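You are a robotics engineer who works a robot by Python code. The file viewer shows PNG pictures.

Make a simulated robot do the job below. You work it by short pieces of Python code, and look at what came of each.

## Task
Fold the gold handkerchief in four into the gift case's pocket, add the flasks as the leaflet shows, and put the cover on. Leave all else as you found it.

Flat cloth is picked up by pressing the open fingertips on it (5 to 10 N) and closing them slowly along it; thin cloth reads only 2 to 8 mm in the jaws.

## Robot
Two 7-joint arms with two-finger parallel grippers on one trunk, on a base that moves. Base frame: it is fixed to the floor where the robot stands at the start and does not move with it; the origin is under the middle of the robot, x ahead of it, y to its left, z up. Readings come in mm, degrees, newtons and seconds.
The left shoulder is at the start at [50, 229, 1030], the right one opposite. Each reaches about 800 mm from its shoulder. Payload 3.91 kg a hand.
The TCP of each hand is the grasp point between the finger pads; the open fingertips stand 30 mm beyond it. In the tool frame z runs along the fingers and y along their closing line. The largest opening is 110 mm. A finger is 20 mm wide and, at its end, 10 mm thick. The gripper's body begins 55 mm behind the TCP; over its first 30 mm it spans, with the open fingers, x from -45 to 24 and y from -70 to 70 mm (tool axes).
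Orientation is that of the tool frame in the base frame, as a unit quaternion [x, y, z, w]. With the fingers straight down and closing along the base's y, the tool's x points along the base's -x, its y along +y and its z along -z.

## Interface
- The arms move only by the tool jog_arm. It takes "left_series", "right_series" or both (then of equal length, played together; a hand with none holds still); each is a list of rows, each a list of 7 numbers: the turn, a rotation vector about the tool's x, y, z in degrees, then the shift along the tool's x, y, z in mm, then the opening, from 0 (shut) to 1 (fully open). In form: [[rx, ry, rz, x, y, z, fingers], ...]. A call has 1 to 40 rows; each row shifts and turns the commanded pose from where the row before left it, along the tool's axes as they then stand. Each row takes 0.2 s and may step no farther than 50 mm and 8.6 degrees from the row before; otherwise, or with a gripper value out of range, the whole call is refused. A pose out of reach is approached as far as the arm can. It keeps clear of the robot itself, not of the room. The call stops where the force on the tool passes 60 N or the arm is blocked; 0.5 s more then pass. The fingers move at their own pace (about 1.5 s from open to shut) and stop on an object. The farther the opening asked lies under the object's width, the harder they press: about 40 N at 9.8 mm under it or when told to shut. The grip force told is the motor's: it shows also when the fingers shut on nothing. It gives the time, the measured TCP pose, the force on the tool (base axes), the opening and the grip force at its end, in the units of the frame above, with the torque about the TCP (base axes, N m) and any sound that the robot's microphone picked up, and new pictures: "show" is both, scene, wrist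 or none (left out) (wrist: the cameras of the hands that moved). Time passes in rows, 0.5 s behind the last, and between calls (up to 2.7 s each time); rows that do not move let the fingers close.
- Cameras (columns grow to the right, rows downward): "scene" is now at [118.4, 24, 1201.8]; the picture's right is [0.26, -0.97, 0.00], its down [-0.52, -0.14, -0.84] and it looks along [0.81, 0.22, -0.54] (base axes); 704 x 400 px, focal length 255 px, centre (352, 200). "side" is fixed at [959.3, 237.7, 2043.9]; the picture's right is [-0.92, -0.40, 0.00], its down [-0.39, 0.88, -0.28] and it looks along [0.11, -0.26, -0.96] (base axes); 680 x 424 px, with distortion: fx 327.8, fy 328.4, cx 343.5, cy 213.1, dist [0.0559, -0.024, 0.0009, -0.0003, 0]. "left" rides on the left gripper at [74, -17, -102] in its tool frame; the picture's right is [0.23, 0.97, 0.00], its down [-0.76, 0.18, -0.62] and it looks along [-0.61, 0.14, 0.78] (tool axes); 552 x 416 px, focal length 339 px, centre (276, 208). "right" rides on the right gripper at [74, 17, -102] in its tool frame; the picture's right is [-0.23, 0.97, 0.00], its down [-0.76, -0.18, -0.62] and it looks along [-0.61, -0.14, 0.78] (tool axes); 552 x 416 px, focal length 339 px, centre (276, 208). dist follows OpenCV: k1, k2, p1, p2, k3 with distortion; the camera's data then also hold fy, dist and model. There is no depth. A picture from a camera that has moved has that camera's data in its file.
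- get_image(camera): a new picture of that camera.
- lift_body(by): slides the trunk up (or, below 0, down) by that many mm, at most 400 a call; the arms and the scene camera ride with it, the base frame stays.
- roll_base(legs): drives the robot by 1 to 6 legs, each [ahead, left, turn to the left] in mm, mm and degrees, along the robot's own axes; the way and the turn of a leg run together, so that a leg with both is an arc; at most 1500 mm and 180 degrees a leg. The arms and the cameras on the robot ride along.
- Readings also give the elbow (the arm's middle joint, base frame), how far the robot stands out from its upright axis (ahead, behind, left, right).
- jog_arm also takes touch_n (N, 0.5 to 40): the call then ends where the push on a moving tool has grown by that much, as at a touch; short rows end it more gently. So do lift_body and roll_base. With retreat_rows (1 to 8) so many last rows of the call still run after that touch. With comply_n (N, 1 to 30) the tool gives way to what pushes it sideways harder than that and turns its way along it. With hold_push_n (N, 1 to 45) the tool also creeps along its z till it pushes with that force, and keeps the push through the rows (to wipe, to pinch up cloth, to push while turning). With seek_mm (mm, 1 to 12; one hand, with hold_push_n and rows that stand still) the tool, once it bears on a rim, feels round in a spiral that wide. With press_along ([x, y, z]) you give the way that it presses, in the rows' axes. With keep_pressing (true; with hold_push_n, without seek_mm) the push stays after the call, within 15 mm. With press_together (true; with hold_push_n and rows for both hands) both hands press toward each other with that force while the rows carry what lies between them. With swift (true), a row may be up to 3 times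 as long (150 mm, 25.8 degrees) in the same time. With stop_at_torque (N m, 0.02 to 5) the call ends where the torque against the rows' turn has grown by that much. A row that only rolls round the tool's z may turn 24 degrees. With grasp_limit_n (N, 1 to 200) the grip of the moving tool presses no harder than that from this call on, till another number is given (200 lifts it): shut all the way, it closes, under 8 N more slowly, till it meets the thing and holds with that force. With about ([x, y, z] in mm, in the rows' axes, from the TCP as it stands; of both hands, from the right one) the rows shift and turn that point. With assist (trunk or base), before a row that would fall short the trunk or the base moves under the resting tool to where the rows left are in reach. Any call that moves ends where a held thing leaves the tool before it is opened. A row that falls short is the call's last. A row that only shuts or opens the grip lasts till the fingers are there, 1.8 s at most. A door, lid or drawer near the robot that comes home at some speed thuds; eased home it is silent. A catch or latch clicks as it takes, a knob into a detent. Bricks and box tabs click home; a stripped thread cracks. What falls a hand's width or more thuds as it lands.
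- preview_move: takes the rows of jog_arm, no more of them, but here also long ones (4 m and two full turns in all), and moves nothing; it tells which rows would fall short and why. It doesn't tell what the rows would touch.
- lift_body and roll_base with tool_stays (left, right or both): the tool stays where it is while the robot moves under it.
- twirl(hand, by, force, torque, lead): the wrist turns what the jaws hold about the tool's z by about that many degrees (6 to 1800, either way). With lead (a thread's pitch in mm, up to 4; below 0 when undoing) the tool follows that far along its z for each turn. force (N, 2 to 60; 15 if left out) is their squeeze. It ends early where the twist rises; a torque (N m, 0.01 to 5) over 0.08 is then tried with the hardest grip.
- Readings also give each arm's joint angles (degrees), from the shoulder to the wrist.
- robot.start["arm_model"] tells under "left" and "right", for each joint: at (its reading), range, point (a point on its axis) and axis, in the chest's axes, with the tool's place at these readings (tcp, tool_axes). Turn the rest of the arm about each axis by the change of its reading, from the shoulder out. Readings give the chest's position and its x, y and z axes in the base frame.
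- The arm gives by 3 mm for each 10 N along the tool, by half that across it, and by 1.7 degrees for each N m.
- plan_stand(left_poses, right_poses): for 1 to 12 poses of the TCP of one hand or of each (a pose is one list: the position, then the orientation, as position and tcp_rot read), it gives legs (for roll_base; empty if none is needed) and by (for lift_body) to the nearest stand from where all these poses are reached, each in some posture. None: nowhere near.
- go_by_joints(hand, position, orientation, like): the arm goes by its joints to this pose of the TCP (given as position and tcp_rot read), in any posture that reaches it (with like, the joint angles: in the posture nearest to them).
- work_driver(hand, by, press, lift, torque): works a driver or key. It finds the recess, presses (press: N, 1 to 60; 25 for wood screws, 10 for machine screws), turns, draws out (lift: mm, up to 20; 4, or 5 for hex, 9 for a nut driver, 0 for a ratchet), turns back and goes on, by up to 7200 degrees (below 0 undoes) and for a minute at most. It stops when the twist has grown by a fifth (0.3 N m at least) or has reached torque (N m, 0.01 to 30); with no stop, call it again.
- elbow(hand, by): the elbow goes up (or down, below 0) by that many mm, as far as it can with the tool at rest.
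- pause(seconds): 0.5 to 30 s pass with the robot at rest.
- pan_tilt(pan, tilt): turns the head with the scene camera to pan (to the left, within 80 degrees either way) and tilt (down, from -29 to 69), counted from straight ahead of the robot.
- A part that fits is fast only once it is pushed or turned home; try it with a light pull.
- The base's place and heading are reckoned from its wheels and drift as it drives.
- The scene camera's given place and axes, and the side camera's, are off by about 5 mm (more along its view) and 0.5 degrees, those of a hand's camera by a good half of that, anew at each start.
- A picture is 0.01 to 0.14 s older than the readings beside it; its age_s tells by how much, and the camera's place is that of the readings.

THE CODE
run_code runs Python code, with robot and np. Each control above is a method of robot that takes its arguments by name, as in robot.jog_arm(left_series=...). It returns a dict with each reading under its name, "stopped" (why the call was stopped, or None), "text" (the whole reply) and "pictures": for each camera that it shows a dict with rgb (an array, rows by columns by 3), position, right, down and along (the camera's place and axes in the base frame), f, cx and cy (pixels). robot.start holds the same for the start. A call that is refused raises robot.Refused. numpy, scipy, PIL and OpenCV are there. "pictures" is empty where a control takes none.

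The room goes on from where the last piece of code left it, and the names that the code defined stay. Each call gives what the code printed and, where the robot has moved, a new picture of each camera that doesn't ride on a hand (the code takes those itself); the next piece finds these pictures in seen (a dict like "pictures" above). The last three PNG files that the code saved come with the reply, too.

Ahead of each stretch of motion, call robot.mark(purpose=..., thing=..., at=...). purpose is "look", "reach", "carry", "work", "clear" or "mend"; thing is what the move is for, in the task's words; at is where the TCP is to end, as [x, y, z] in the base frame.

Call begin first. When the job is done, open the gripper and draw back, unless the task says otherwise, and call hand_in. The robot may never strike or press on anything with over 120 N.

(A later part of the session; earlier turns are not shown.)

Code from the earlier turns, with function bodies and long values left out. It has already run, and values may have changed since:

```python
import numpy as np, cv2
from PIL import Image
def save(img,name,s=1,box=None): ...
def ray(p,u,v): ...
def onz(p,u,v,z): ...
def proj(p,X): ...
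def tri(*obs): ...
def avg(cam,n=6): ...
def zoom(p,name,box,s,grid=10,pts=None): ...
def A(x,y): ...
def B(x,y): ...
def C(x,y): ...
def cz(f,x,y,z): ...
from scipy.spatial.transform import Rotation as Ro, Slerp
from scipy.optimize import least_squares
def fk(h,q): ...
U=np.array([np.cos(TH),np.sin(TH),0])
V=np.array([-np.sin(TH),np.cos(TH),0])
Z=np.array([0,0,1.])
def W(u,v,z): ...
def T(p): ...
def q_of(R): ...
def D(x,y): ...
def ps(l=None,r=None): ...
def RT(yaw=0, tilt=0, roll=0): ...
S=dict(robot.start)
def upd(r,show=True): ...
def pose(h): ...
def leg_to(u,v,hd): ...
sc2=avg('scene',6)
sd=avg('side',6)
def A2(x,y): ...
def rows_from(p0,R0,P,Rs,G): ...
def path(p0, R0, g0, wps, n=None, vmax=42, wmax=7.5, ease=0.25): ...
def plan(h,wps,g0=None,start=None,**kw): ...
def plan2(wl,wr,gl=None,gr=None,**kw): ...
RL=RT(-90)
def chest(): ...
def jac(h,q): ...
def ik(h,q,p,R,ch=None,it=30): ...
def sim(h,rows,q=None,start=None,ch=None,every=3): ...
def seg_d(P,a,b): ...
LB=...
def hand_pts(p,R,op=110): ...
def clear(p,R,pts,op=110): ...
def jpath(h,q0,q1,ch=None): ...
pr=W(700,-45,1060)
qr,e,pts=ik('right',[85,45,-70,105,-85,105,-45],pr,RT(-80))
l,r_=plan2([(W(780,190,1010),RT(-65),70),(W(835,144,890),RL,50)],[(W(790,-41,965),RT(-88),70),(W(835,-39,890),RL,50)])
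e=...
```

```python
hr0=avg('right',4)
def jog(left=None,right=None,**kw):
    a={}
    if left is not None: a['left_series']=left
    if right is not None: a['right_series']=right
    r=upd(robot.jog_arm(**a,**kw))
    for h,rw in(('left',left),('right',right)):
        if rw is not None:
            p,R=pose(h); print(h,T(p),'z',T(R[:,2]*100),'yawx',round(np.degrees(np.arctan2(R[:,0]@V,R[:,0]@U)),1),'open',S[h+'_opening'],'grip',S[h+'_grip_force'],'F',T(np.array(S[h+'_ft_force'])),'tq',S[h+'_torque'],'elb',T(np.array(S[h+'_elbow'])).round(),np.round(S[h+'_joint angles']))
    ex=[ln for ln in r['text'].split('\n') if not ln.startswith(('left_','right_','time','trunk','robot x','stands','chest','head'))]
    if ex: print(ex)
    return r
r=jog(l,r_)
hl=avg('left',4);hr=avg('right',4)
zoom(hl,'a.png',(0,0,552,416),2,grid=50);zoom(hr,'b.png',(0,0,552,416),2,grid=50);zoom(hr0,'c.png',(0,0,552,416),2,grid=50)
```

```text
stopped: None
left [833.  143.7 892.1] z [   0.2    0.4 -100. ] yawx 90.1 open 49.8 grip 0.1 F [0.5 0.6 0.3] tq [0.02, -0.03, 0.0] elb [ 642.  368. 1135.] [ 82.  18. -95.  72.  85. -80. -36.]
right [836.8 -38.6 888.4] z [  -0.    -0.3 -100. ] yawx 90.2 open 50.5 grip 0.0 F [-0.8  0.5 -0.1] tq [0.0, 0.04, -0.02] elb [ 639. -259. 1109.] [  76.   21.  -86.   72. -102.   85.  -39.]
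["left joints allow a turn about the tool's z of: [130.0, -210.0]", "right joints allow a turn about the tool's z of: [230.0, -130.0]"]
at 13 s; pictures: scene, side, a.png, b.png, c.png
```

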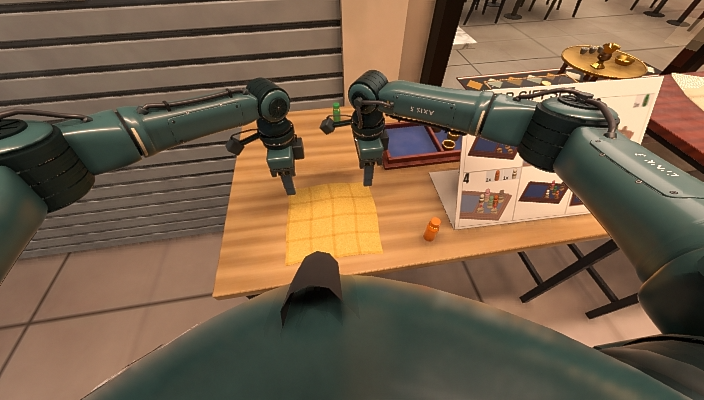

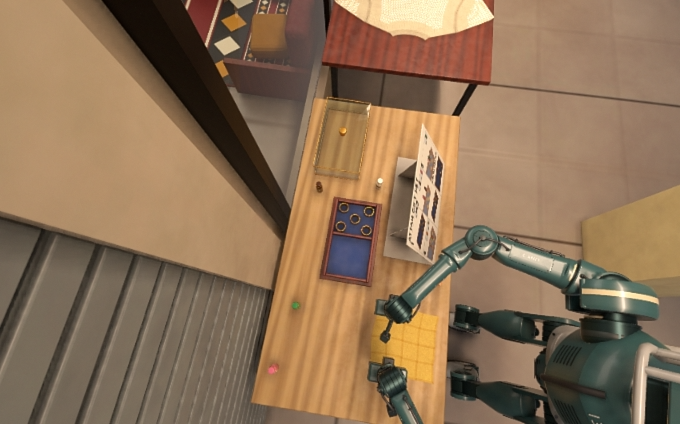

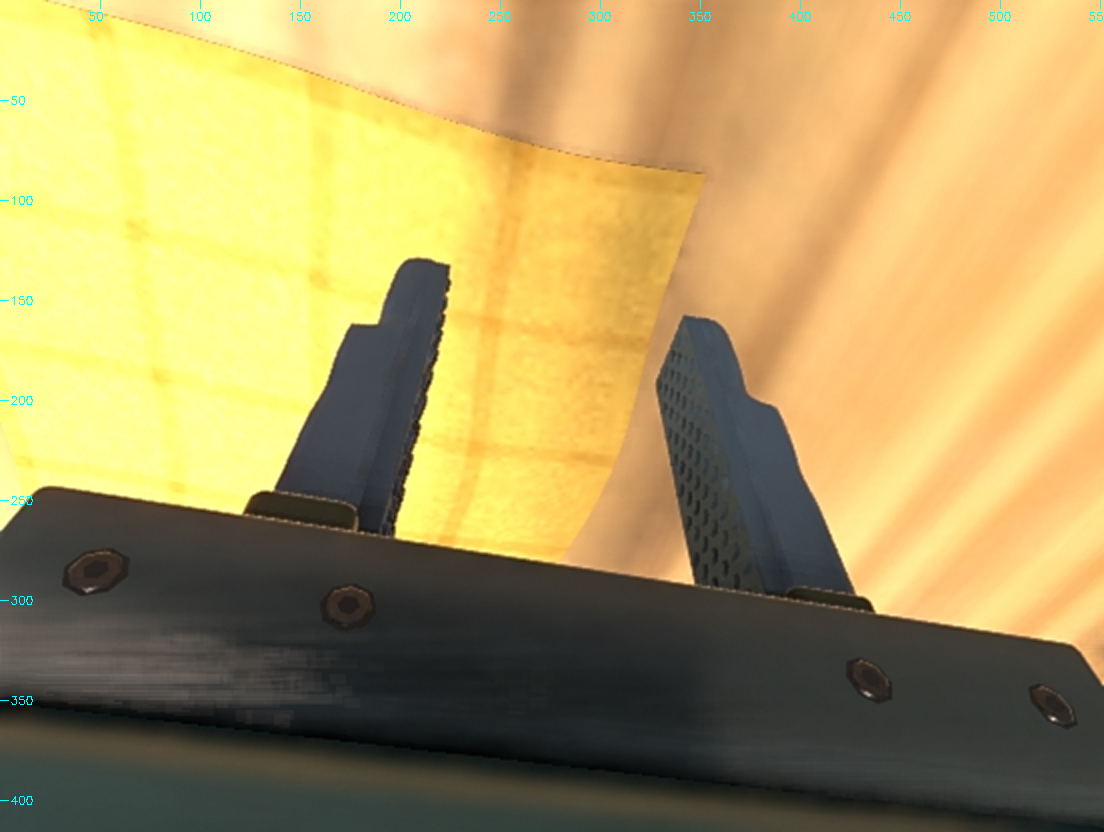

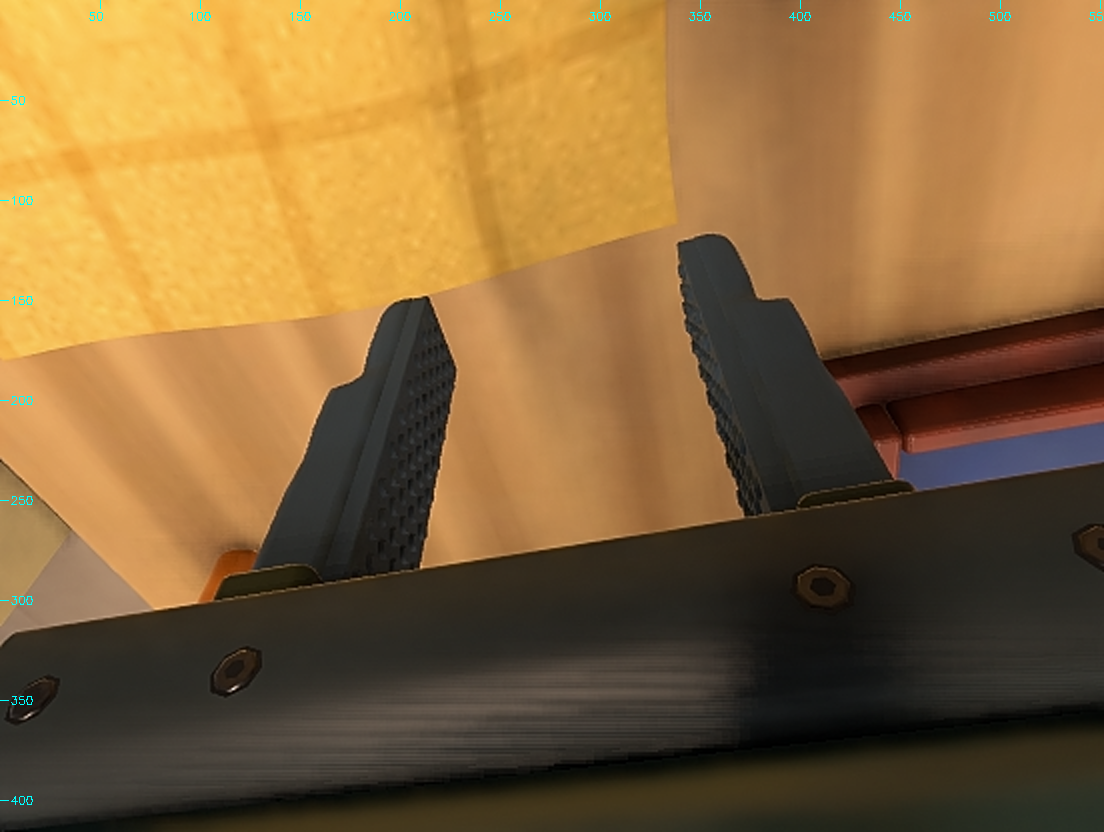

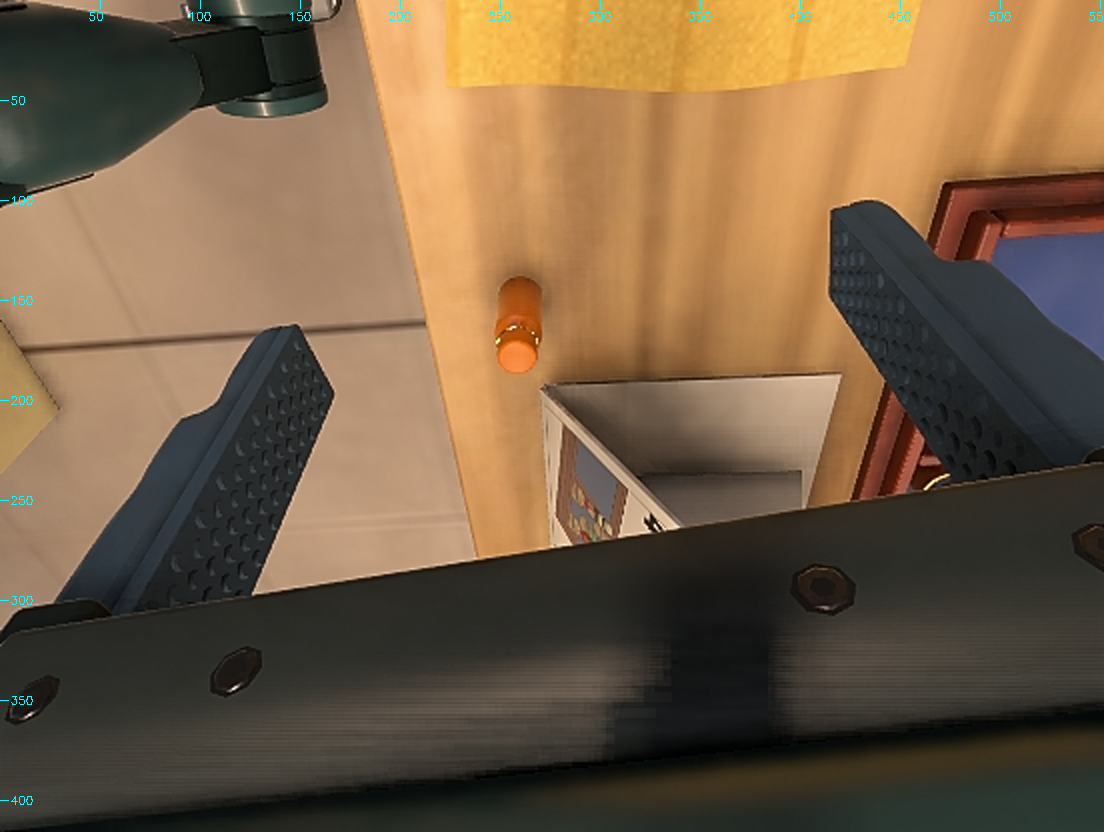

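```python
print('farR',tri((hr,678/2,224/2),(hr0,905/2,66/2)),tri((hr,678/2,224/2),A2(1019,173)))
print('farL',tri((hl,706/2,174/2),A2(384,240)))
for z in(796,799):
    print(z,'farR',T(onz(hr,339,112,z)),T(onz(hr0,452.5,33,z)),'farL',T(onz(hl,353,87,z)),'nearR',T(onz(hr0,223.5,43.5,z)))
def tipcheck(h,pic):
    p,R=pose(h); o=S[h+'_opening']/2
    for y in(-o,o):
        for x in(10,-10): print(h,x,round(y),(proj(pic,p+R@[x,y,30])*2).round(1))
tipcheck('left',hl);tipcheck('right',hr)
def ortho(p,z,u0,u1,v0,v1,s=3,grid=20):
    us=u1-(np.arange(int((u1-u0)*s))+.5)/s; vs=v1-(np.arange(int((v1-v0)*s))+.5)/s
    uu,vv=np.meshgrid(us,vs,indexing='ij'); X=uu[...,None]*U+vv[...,None]*V+z*Z
    uv=proj(p,X.reshape(-1,3)).reshape(2,*uu.shape).astype(np.float32)-0.5
    im=cv2.remap(p['rgb'],uv[0],uv[1],cv2.INTER_CUBIC)
    if grid:
        for u in range(int(np.ceil(u0/grid))*grid,int(u1),grid):
            y=int((u1-u)*s); cv2.line(im,(0,y),(10,y),(0,0,255),1); cv2.putText(im,str(u),(12,y+4),0,0.38,(0,0,255),1)
            for v in range(int(np.ceil(v0/grid))*grid,int(v1),grid): cv2.circle(im,(int((v1-v)*s),y),1,(0,0,255),-1)
        for v in range(int(np.ceil(v0/grid))*grid,int(v1),grid):
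            x=int((v1-v)*s); cv2.line(im,(x,0),(x,10),(0,0,255),1); cv2.putText(im,str(v),(x-12,22),0,0.38,(0,0,255),1)
    return im
def out(name,*ims): Image.fromarray(np.hstack(ims)).save(name)
out('a.png',ortho(hl,798,630,890,-80,190,2.6),ortho(hr,798,630,890,-80,190,2.6))
out('b.png',ortho(sc2,798,630,890,-80,190,2.6),ortho(sd,798,630,890,-80,190,2.6))
```

```text
farR (array([859. , 164.7, 799. ]), [np.float64(0.5), np.float64(0.5)]) (array([862.2, 158.8, 790.1]), [np.float64(1.9), np.float64(1.9)])
farL (array([810.9, 371. , 789.7]), [np.float64(1.4), np.float64(1.4)])
796 farR [873.7 -52.9 796. ] [874.1 -51.2 796. ] farL [876.2 161.4 796. ] nearR [648.9 -47.8 796. ]
799 farR [873.4 -51.5 799. ] [872.7 -50.5 799. ] farL [875.3 162.2 799. ] nearR [649.4 -47.2 799. ]
left 10 -25 [438.2 243.1]
left -10 -25 [426.8 325.2]
left 10 25 [668.6 293. ]
left -10 25 [640.  367.6]
right 10 -25 [421.4 298. ]
right -10 -25 [450.8 371.6]
right 10 25 [652.2 248.2]
right -10 25 [664.6 329.3]
at 13 s; pictures: a.png, b.png
```

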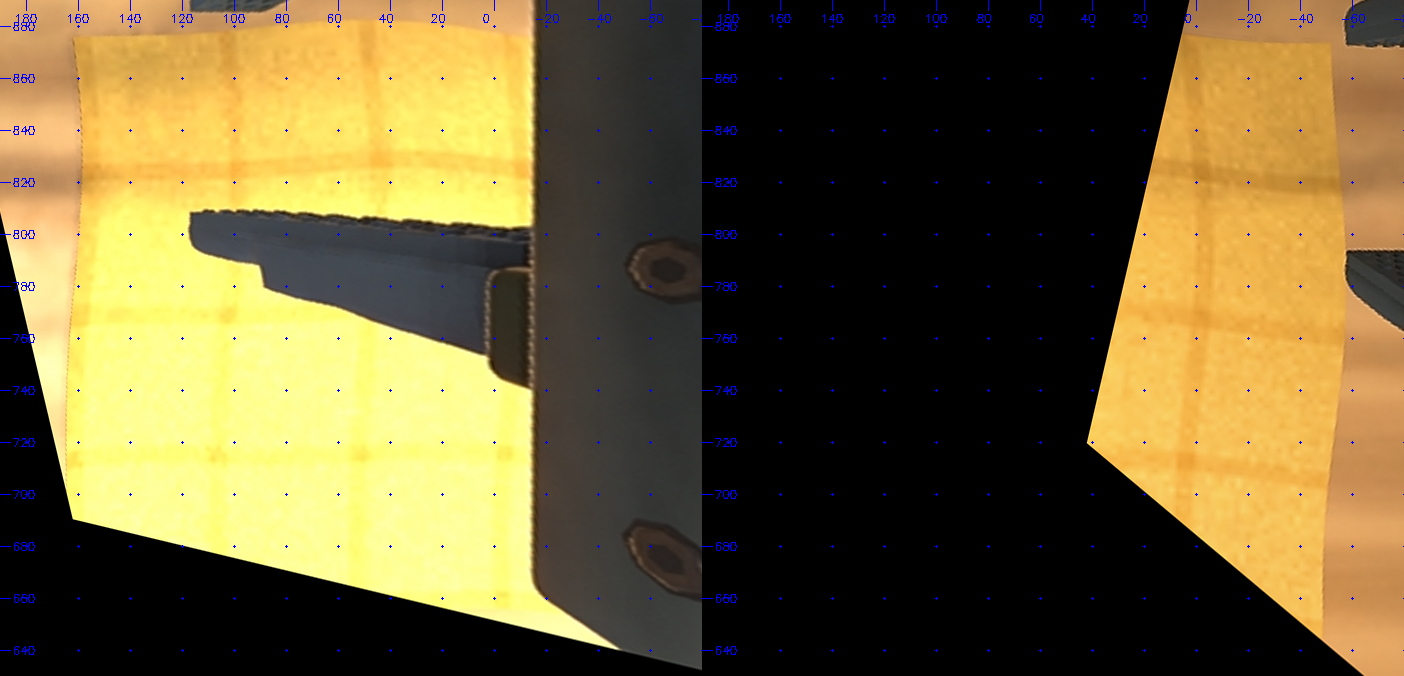

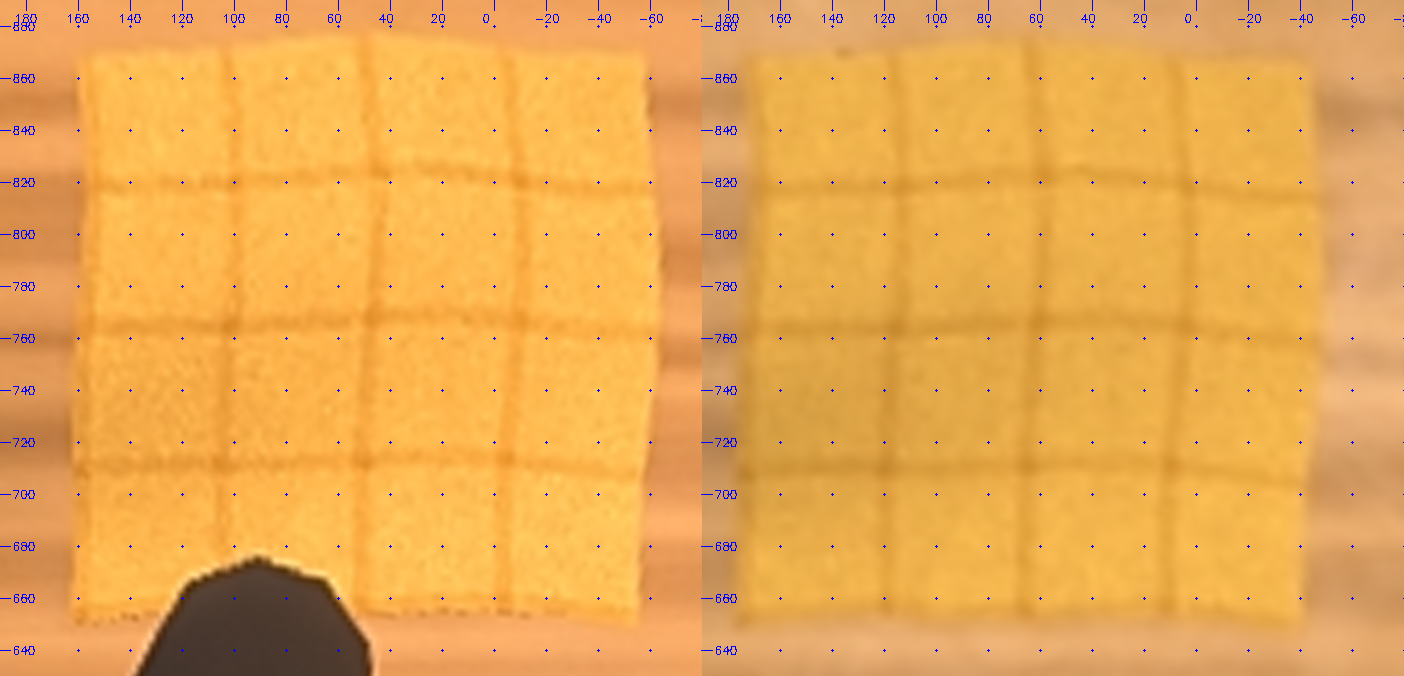

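```python
def crops(items,s=8,w=30):
    ims=[]
    for p,u,v in items:
        im=cv2.resize(p['rgb'][v-w:v+w,u-w:u+w],None,fx=s,fy=s,interpolation=cv2.INTER_CUBIC).copy()
        im=(255*(im/255.)**0.6).astype(np.uint8)
        for k in range(-w+10,w,10):
            x=(k+w)*s; cv2.line(im,(x,0),(x,8),(0,255,0),1); cv2.putText(im,str(u+k),(x-12,20),0,0.4,(0,160,0),1); cv2.line(im,(0,x),(8,x),(0,255,0),1); cv2.putText(im,str(v+k),(10,x+4),0,0.4,(0,160,0),1)
        ims.append(im)
    return np.hstack(ims)
sl0=robot.start['pictures']['left'];sr0=robot.start['pictures']['right']
Image.fromarray(np.vstack([crops([(hl,215,150),(hl,340,175),(sl0,140,135)]),crops([(sl0,400,190),(hr,215,165),(hr,350,140)]),crops([(hr0,150,180),(hr0,425,125),(hr0,260,160)])])).save('a.png')
```

```text
at 13 s; pictures: a.png
```

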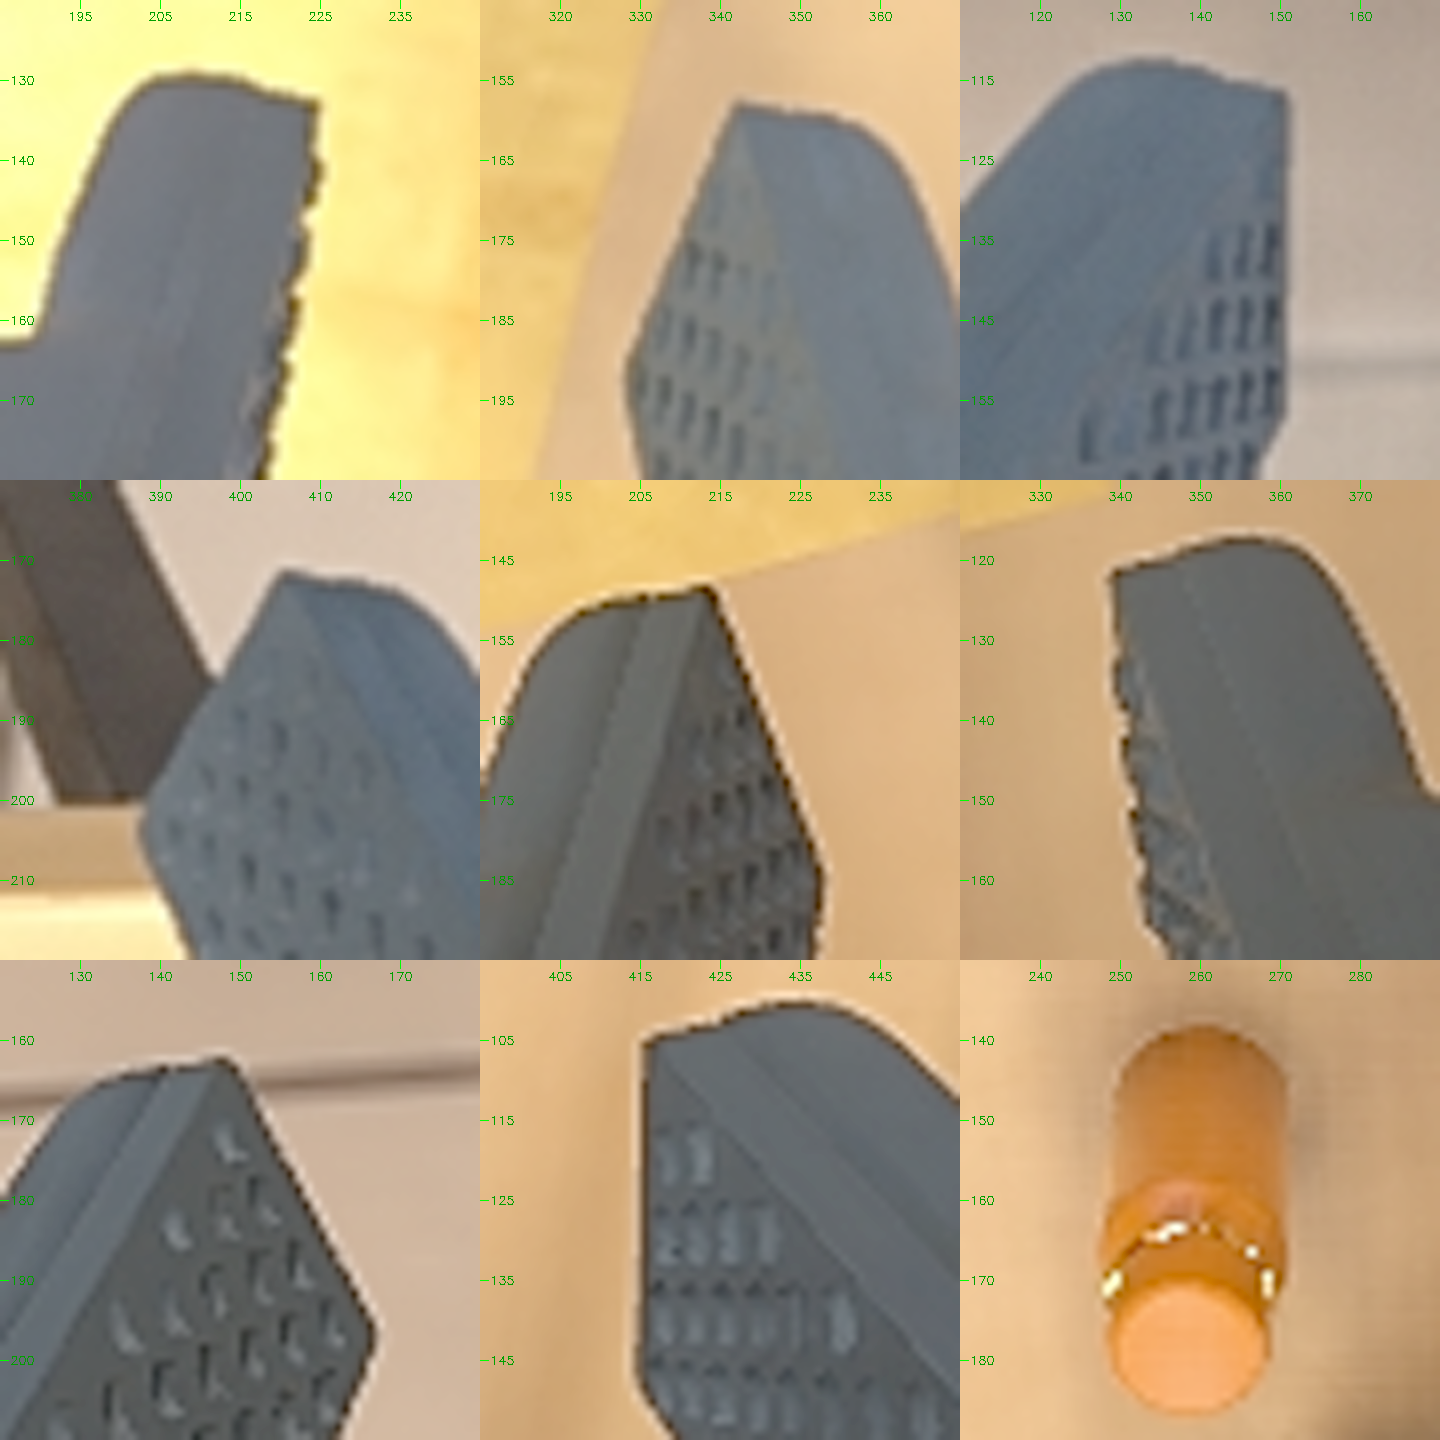

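```python
def cam_in_tool(pic,p,R):
    return R.T@(pic['position']-p), R.T@np.column_stack([pic['right'],pic['down'],pic['along']])
NOM={'left':cam_in_tool(hl,*pose('left')),'right':cam_in_tool(hr,*pose('right'))}
print(NOM)
TIP={'left':[((10,-25,30),(225,132.4)),((10,25,30),(342,157.4)),((-10,25,30),(327.7,191.5)),((10,-55,30),(151.3,116.2)),((-10,-55,30),(150.8,157.5)),((10,55,30),(405.4,170.8)),((-10,55,30),(386.8,203.5))],
'right':[((10,-25.2,30),(214.2,147.7)),((-10,-25.2,30),(228.4,185.3)),((10,25.2,30),(338.6,121.2)),((10,-55,30),(148.8,161.6)),((-10,-55,30),(167.5,197)),((10,55,30),(414.9,105.2)),((-10,55,30),(414.2,147.8))]}
def mkcam(h,x,p=np.zeros(3),R=np.eye(3)):
    c,M=NOM[h]; M=R@M@Ro.from_rotvec(x[3:6],degrees=True).as_matrix()
    return dict(position=p+R@(c+x[:3]),right=M[:,0],down=M[:,1],along=M[:,2],f=338.9,cx=276.,cy=208.)
CAL={}
for h in TIP:
    def res(x):
        cam=mkcam(h,x); e=[(proj(cam,np.array(X)*[1+x[6]/10,1,1]+[0,np.sign(X[1])*x[7],0])-uv)/0.5 for X,uv in TIP[h]]
        return np.r_[np.ravel(e),x[:3]/3,x[3:6]/0.3,x[6]/0.5,x[7]/0.5]
    o=least_squares(res,np.zeros(8)); CAL[h]=o.x[:6]; print(h,o.x.round(2),(o.fun[:-8]*.5).round(1))
def fix(h,pic):
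    M=np.column_stack([pic['right'],pic['down'],pic['along']]); R=M@np.linalg.inv(NOM[h][1]); R=Ro.from_matrix(R).as_matrix(); p=pic['position']-R@NOM[h][0]
    c=mkcam(h,CAL[h],p,R); c['rgb']=pic['rgb']; c['tool']=(p,R); c['raw']=pic; return c
def hand(h,n=4): return fix(h,avg(h,n))
Hl,Hr,Hr0=fix('left',hl),fix('right',hr),fix('right',hr0)
X,e=tri((Hr,339,112),(Hr0,452.5,33));print(T(X),e)
for z in(796,799):
    print(z,'farR',T(onz(Hr,339,112,z)),T(onz(Hr0,452.5,33,z)),'farL',T(onz(Hl,353,87,z)),'nearR',T(onz(Hr0,223.5,43.5,z)))
print('orange top',T(onz(Hr0,258.6,178.6,866)), T(tri((Hr0,258.6,178.6),A(1197,443))[0]))
```

```text
{'left': (array([  72.82538775,  -15.51609288, -100.73735038]), array([[ 0.22891014, -0.7606512 , -0.60751579],
       [ 0.9734225 ,  0.17964923,  0.14174586],
       [ 0.00130146, -0.62382614,  0.78153212]])), 'right': (array([  73.33438094,   18.83976153, -101.41287866]), array([[-2.28940949e-01, -7.61716791e-01, -6.06087033e-01],
       [ 9.73440379e-01, -1.79175960e-01, -1.42573917e-01],
       [-2.15117750e-06, -6.22701402e-01,  7.82454508e-01]]))}
left [ 2.92 -3.62  1.44  0.06 -0.07 -0.04 -0.4   0.52] [ 0.3 -0.1 -0.1 -0.3  0.   0.4 -0.2  0.3  0.  -0.3 -0.1 -0.2  0.1  0.1]
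right [-2.37 -4.09  3.9   0.05  0.13 -0.05 -0.31  0.94] [-0.1  0.2  0.  -0.4 -0.4  0.1  0.1  0.3  0.2 -0.2  0.2 -0.4 -0.1  0.5]
[869.5 -53.  796.2] [np.float64(0.3), np.float64(0.3)]
796 farR [869.7 -53.4 796. ] [869.4 -52.8 796. ] farL [871.8 164.8 796. ] nearR [646.6 -49.9 796. ]
799 farR [869.4 -52.  799. ] [868.  -52.1 799. ] farL [870.9 165.7 799. ] nearR [647.  -49.2 799. ]
orange top [ 673.9 -164.2  866. ] [ 673.9 -166.1  865.9]
at 13 s; pictures: none, as the robot has not moved
```

```python
import matplotlib; matplotlib.use('Agg'); import matplotlib.pyplot as plt
def edge_trace(p,us,vs,axis):
    uu,vv=np.meshgrid(us,vs,indexing='ij'); X=uu[...,None]*U+vv[...,None]*V+797*Z
    uv=proj(p,X.reshape(-1,3)).reshape(2,*uu.shape).astype(np.float32)-0.5
    im=cv2.remap(p['rgb'].astype(np.float32),uv[0],uv[1],cv2.INTER_LINEAR)
    f=(im[...,1]-im[...,2])/(im.sum(-1)+1)
    if axis==0: f=f.T; c=us
    else: c=vs
    a=f[:,:8].mean(1,keepdims=True);b=f[:,-8:].mean(1,keepdims=True)
    g=np.abs(np.gradient(cv2.GaussianBlur(f,(0,0),2),axis=1))**4
    return (g*c).sum(1)/g.sum(1)
fig,ax=plt.subplots(3,1,figsize=(14,10))
us=np.arange(650,868,1.); ax[0].plot(us,edge_trace(Hr,us,np.arange(-66,-42,.2),1),us,edge_trace(Hr0,us,np.arange(-66,-42,.2),1))
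us=np.arange(700,868,1.); ax[1].plot(us,edge_trace(Hl,us,np.arange(155,175,.2),1))
vs=np.arange(0,162,1.); ax[2].plot(vs,edge_trace(Hl,np.arange(864,882,.2),vs,0))
plt.savefig('a.png')
```

```text
Traceback (most recent call last):
  File "code18", line 2, in <module>
    import matplotlib; matplotlib.use('Agg'); import matplotlib.pyplot as plt
    ^^^^^^^^^^^^^^^^^
ModuleNotFoundError: No module named 'matplotlib'
at 13 s; pictures: none, as the robot has not moved
```

```python
def edge_trace(p,us,vs,axis):
    uu,vv=np.meshgrid(us,vs,indexing='ij'); X=uu[...,None]*U+vv[...,None]*V+797*Z
    uv=proj(p,X.reshape(-1,3)).reshape(2,*uu.shape).astype(np.float32)-0.5
    im=cv2.remap(p['rgb'].astype(np.float32),uv[0],uv[1],cv2.INTER_LINEAR)
    f=(im[...,1]-im[...,2])/(im.sum(-1)+1)
    if axis==0: f=f.T; c=us
    else: c=vs
    g=np.abs(np.gradient(cv2.GaussianBlur(f,(0,0),2),axis=1))**4
    return (g*c).sum(1)/g.sum(1)
im=np.full((900,1400,3),255,np.uint8)
def pl(x,y,row,x0):
    y=y-np.median(y); cv2.polylines(im,[np.c_[(x-x0)*6+20,row-y*25].astype(np.int32)],False,(0,0,0),1)
    for k in range(int(x0),int(x0)+230,10): cv2.putText(im,str(k),(int((k-x0)*6+10),row+130),0,0.35,(255,0,0),1)
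us=np.arange(650,868,1.); pl(us,edge_trace(Hr,us,np.arange(-66,-42,.2),1),150,645)
us=np.arange(700,868,1.); pl(us,edge_trace(Hl,us,np.arange(155,175,.2),1),450,645)
vs=np.arange(0,162,1.); pl(vs,edge_trace(Hl,np.arange(864,882,.2),vs,0),750,-55)
Image.fromarray(im).save('a.png')
```

```text
at 13 s; pictures: a.png
```

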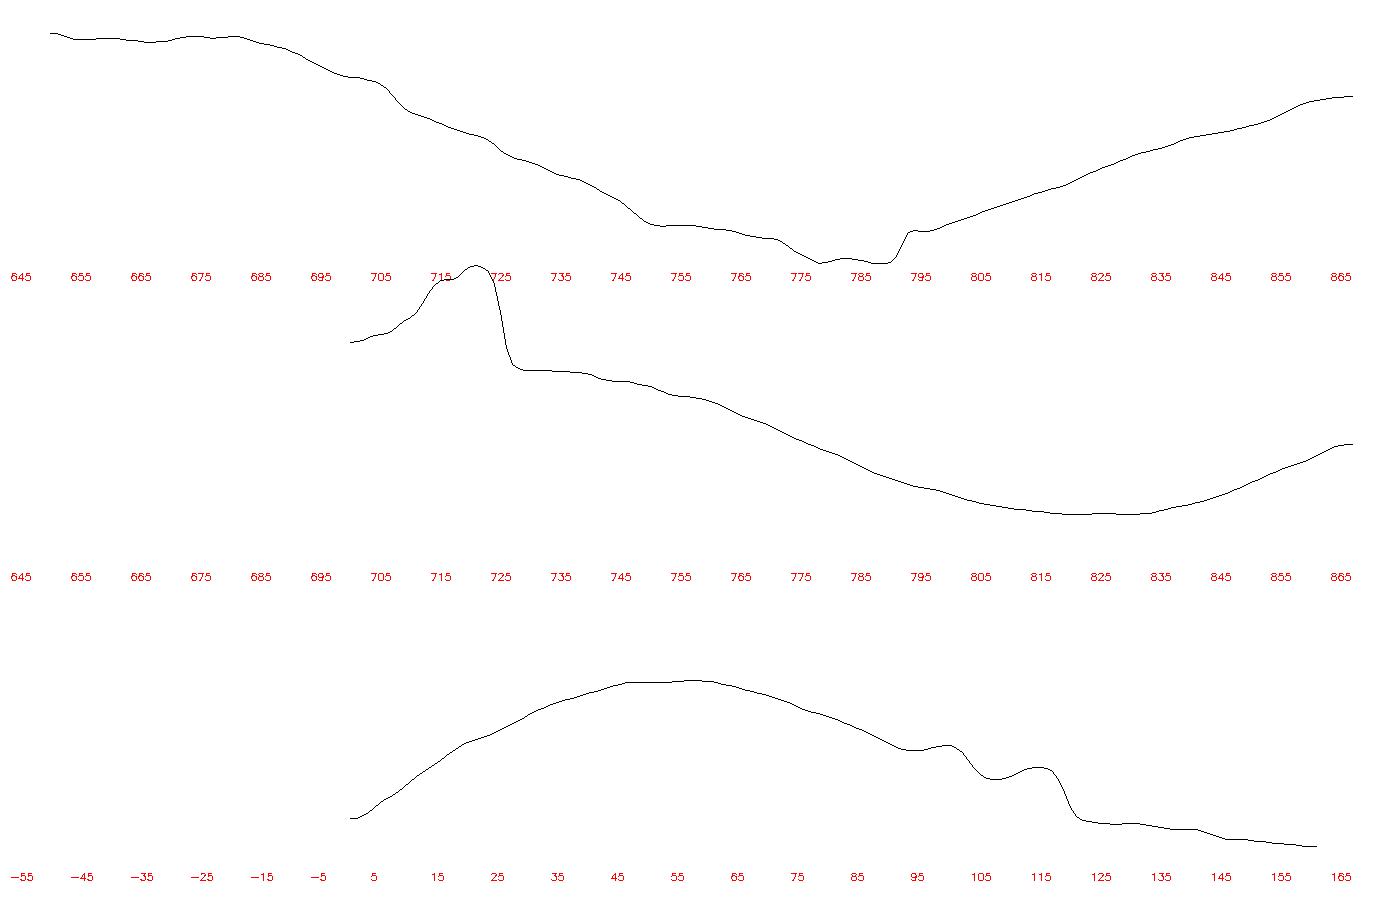

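```python
robot.mark(purpose='reach',thing='gold handkerchief',at=W(844,143,826).round().tolist())
l,r_=plan2([(W(843,143,855),RL,38),(W(844,143,832),RL,36)],[(W(841.5,-35,855),RL,38),(W(842.5,-34,832),RL,36)],vmax=16)
r=jog(l,r_)
Hl,Hr=hand('left',2),hand('right',2)
out('a.png',cv2.resize(Hl['rgb'],None,fx=1.4,fy=1.4),cv2.resize(Hr['rgb'],None,fx=1.4,fy=1.4))
robot.mark(purpose='work',thing='gold handkerchief',at=W(844,143,826).round().tolist())
def pinch_rows(w,still=7,step=3.6):
    return [[0]*6+[w/110]]*still+[[0]*6+[max(0,x)/110] for x in np.arange(w-step,-step+.01,-step)]+[[0]*7]*2
pr_=pinch_rows(36)
r=jog(pr_,pr_,hold_push_n=7)
Hl,Hr=hand('left',2),hand('right',2)
out('b.png',cv2.resize(Hl['rgb'],None,fx=1.4,fy=1.4),cv2.resize(Hr['rgb'],None,fx=1.4,fy=1.4))
zoom(avg('scene',3),'c.png',(240,140,420,280),7)
```

```text
stopped: None
left [845.5 143.3 831.4] z [  -0.2   -0.1 -100. ] yawx 90.3 open 36.2 grip 0.4 F [ 0.5 -0.   2.8] tq [0.05, -0.03, 0.0] elb [ 644.  348. 1105.] [ 77.  14. -98.  62.  84. -74. -41.]
right [842.7 -34.  832.3] z [  -0.3   -0.2 -100. ] yawx 90.2 open 35.7 grip 0.0 F [-0.   0.3  0.4] tq [0.0, 0.04, 0.0] elb [ 634. -240. 1085.] [  71.   17.  -88.   64. -105.   79.  -42.]
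["left joints allow a turn about the tool's z of: [130.0, -210.0]", "right joints allow a turn about the tool's z of: [220.0, -130.0]"]
stopped: None
left [845.3 143.  831.3] z [   0.5   -0.4 -100. ] yawx 90.0 open 2.1 grip 39.5 F [1.3 1.1 8.3] tq [0.05, 0.0, 0.0] elb [ 639.  350. 1104.] [ 76.  15. -98.  62.  83. -74. -41.]
right [842.7 -34.9 831. ] z [   0.8    0.6 -100. ] yawx 89.9 open 2.1 grip 40.6 F [0.1 1.2 5.8] tq [0.03, 0.03, -0.02] elb [ 634. -242. 1082.] [  71.   17.  -88.   65. -105.   79.  -41.]
["left joints allow a turn about the tool's z of: [130.0, -210.0]", "right joints allow a turn about the tool's z of: [220.0, -130.0]"]
at 29 s; pictures: scene, side, a.png, b.png, c.png
```

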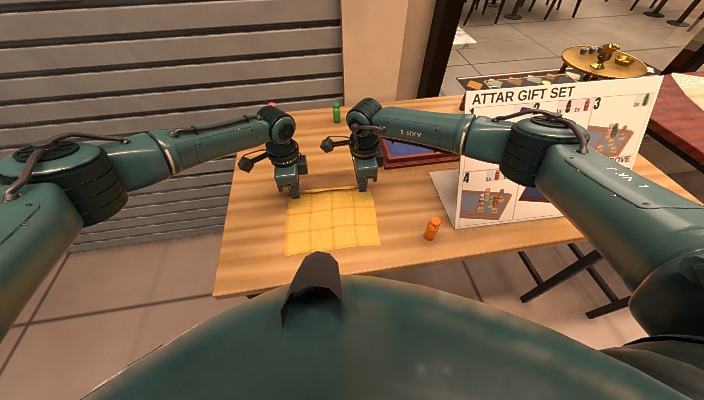

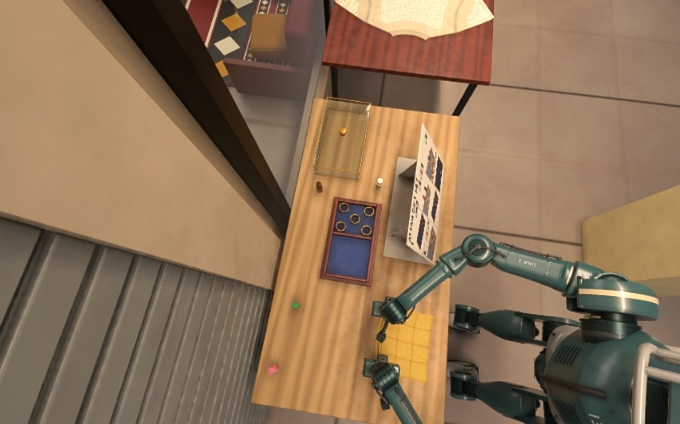

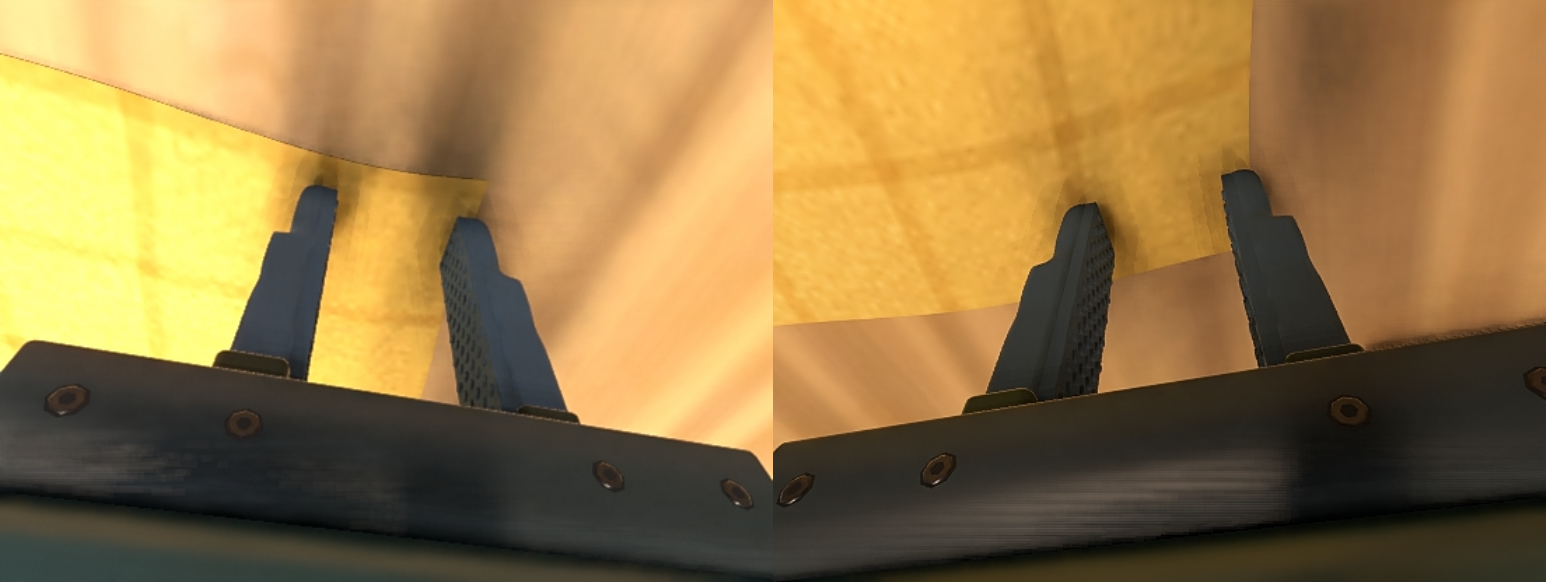

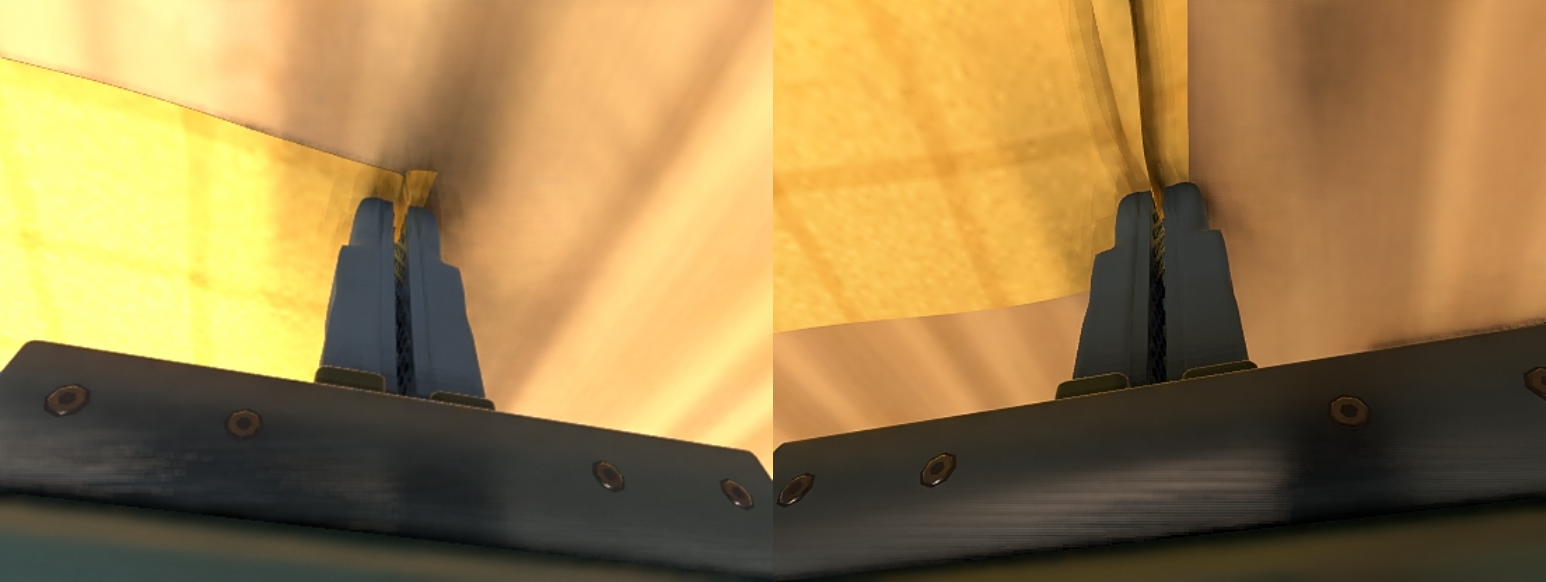

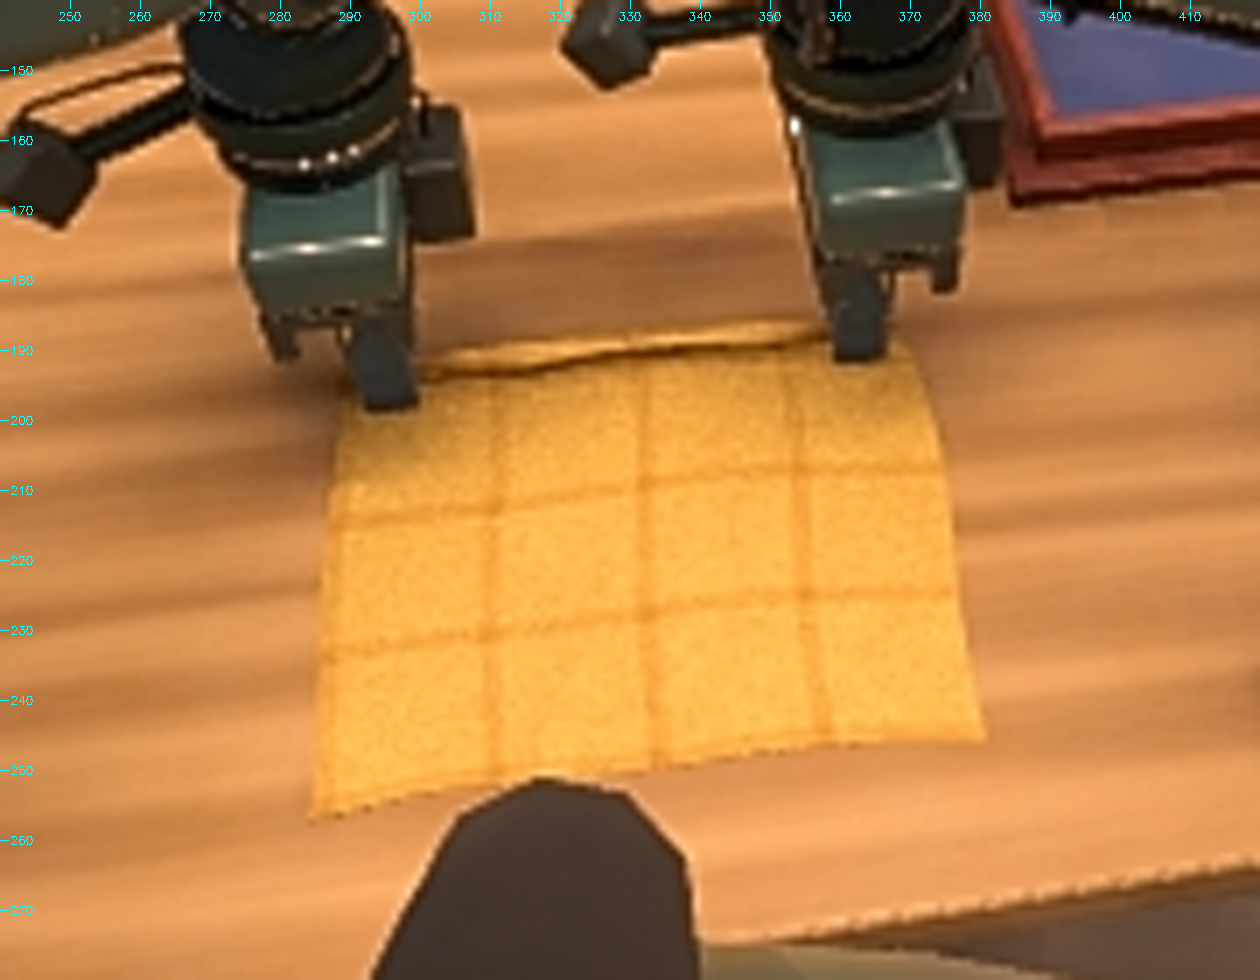

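```python
robot.mark(purpose='work',thing='gold handkerchief',at=W(835,143,1018).round().tolist())
l,r_=plan2([(W(835,143,900),RL,0),(W(835,143,1020),RL,0)],[(W(833,-34.5,900),RL,0),(W(833,-34.5,1020),RL,0)],gl=0,gr=0,vmax=18)
print(len(l),robot.preview_move(left_series=l,right_series=r_)['text'])
r=jog(l,r_)
def both(name='a.png',n=2):
    global Hl,Hr
    Hl,Hr=hand('left',n),hand('right',n)
    out(name,cv2.resize(Hl['rgb'],None,fx=1.4,fy=1.4),cv2.resize(Hr['rgb'],None,fx=1.4,fy=1.4))
both()
s3=avg('scene',3);zoom(s3,'b.png',(240,100,420,240),7)
zoom(avg('side',3),'c.png',(340,280,460,410),7)
```

```text
12 every row is in reach
stopped: None
left [ 836.4  143.  1016.9] z [  -0.4   -0.1 -100. ] yawx 90.0 open 2.1 grip 39.9 F [-0.5 -0.7 -0.2] tq [-0.04, -0.01, 0.0] elb [ 644.  377. 1191.] [ 93.  19. -89.  73.  92. -93. -36.]
right [ 832.1  -33.4 1014.7] z [  -0.6   -0.2 -100. ] yawx 89.9 open 2.1 grip 40.0 F [ 0.2  0.7 -0.2] tq [0.01, -0.02, 0.0] elb [ 642. -261. 1167.] [ 87.  21. -81.  76. -94.  98. -36.]
["left joints allow a turn about the tool's z of: [130.0, -210.0]", "right joints allow a turn about the tool's z of: [210.0, -130.0]"]
at 34 s; pictures: scene, side, a.png, b.png, c.png
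```

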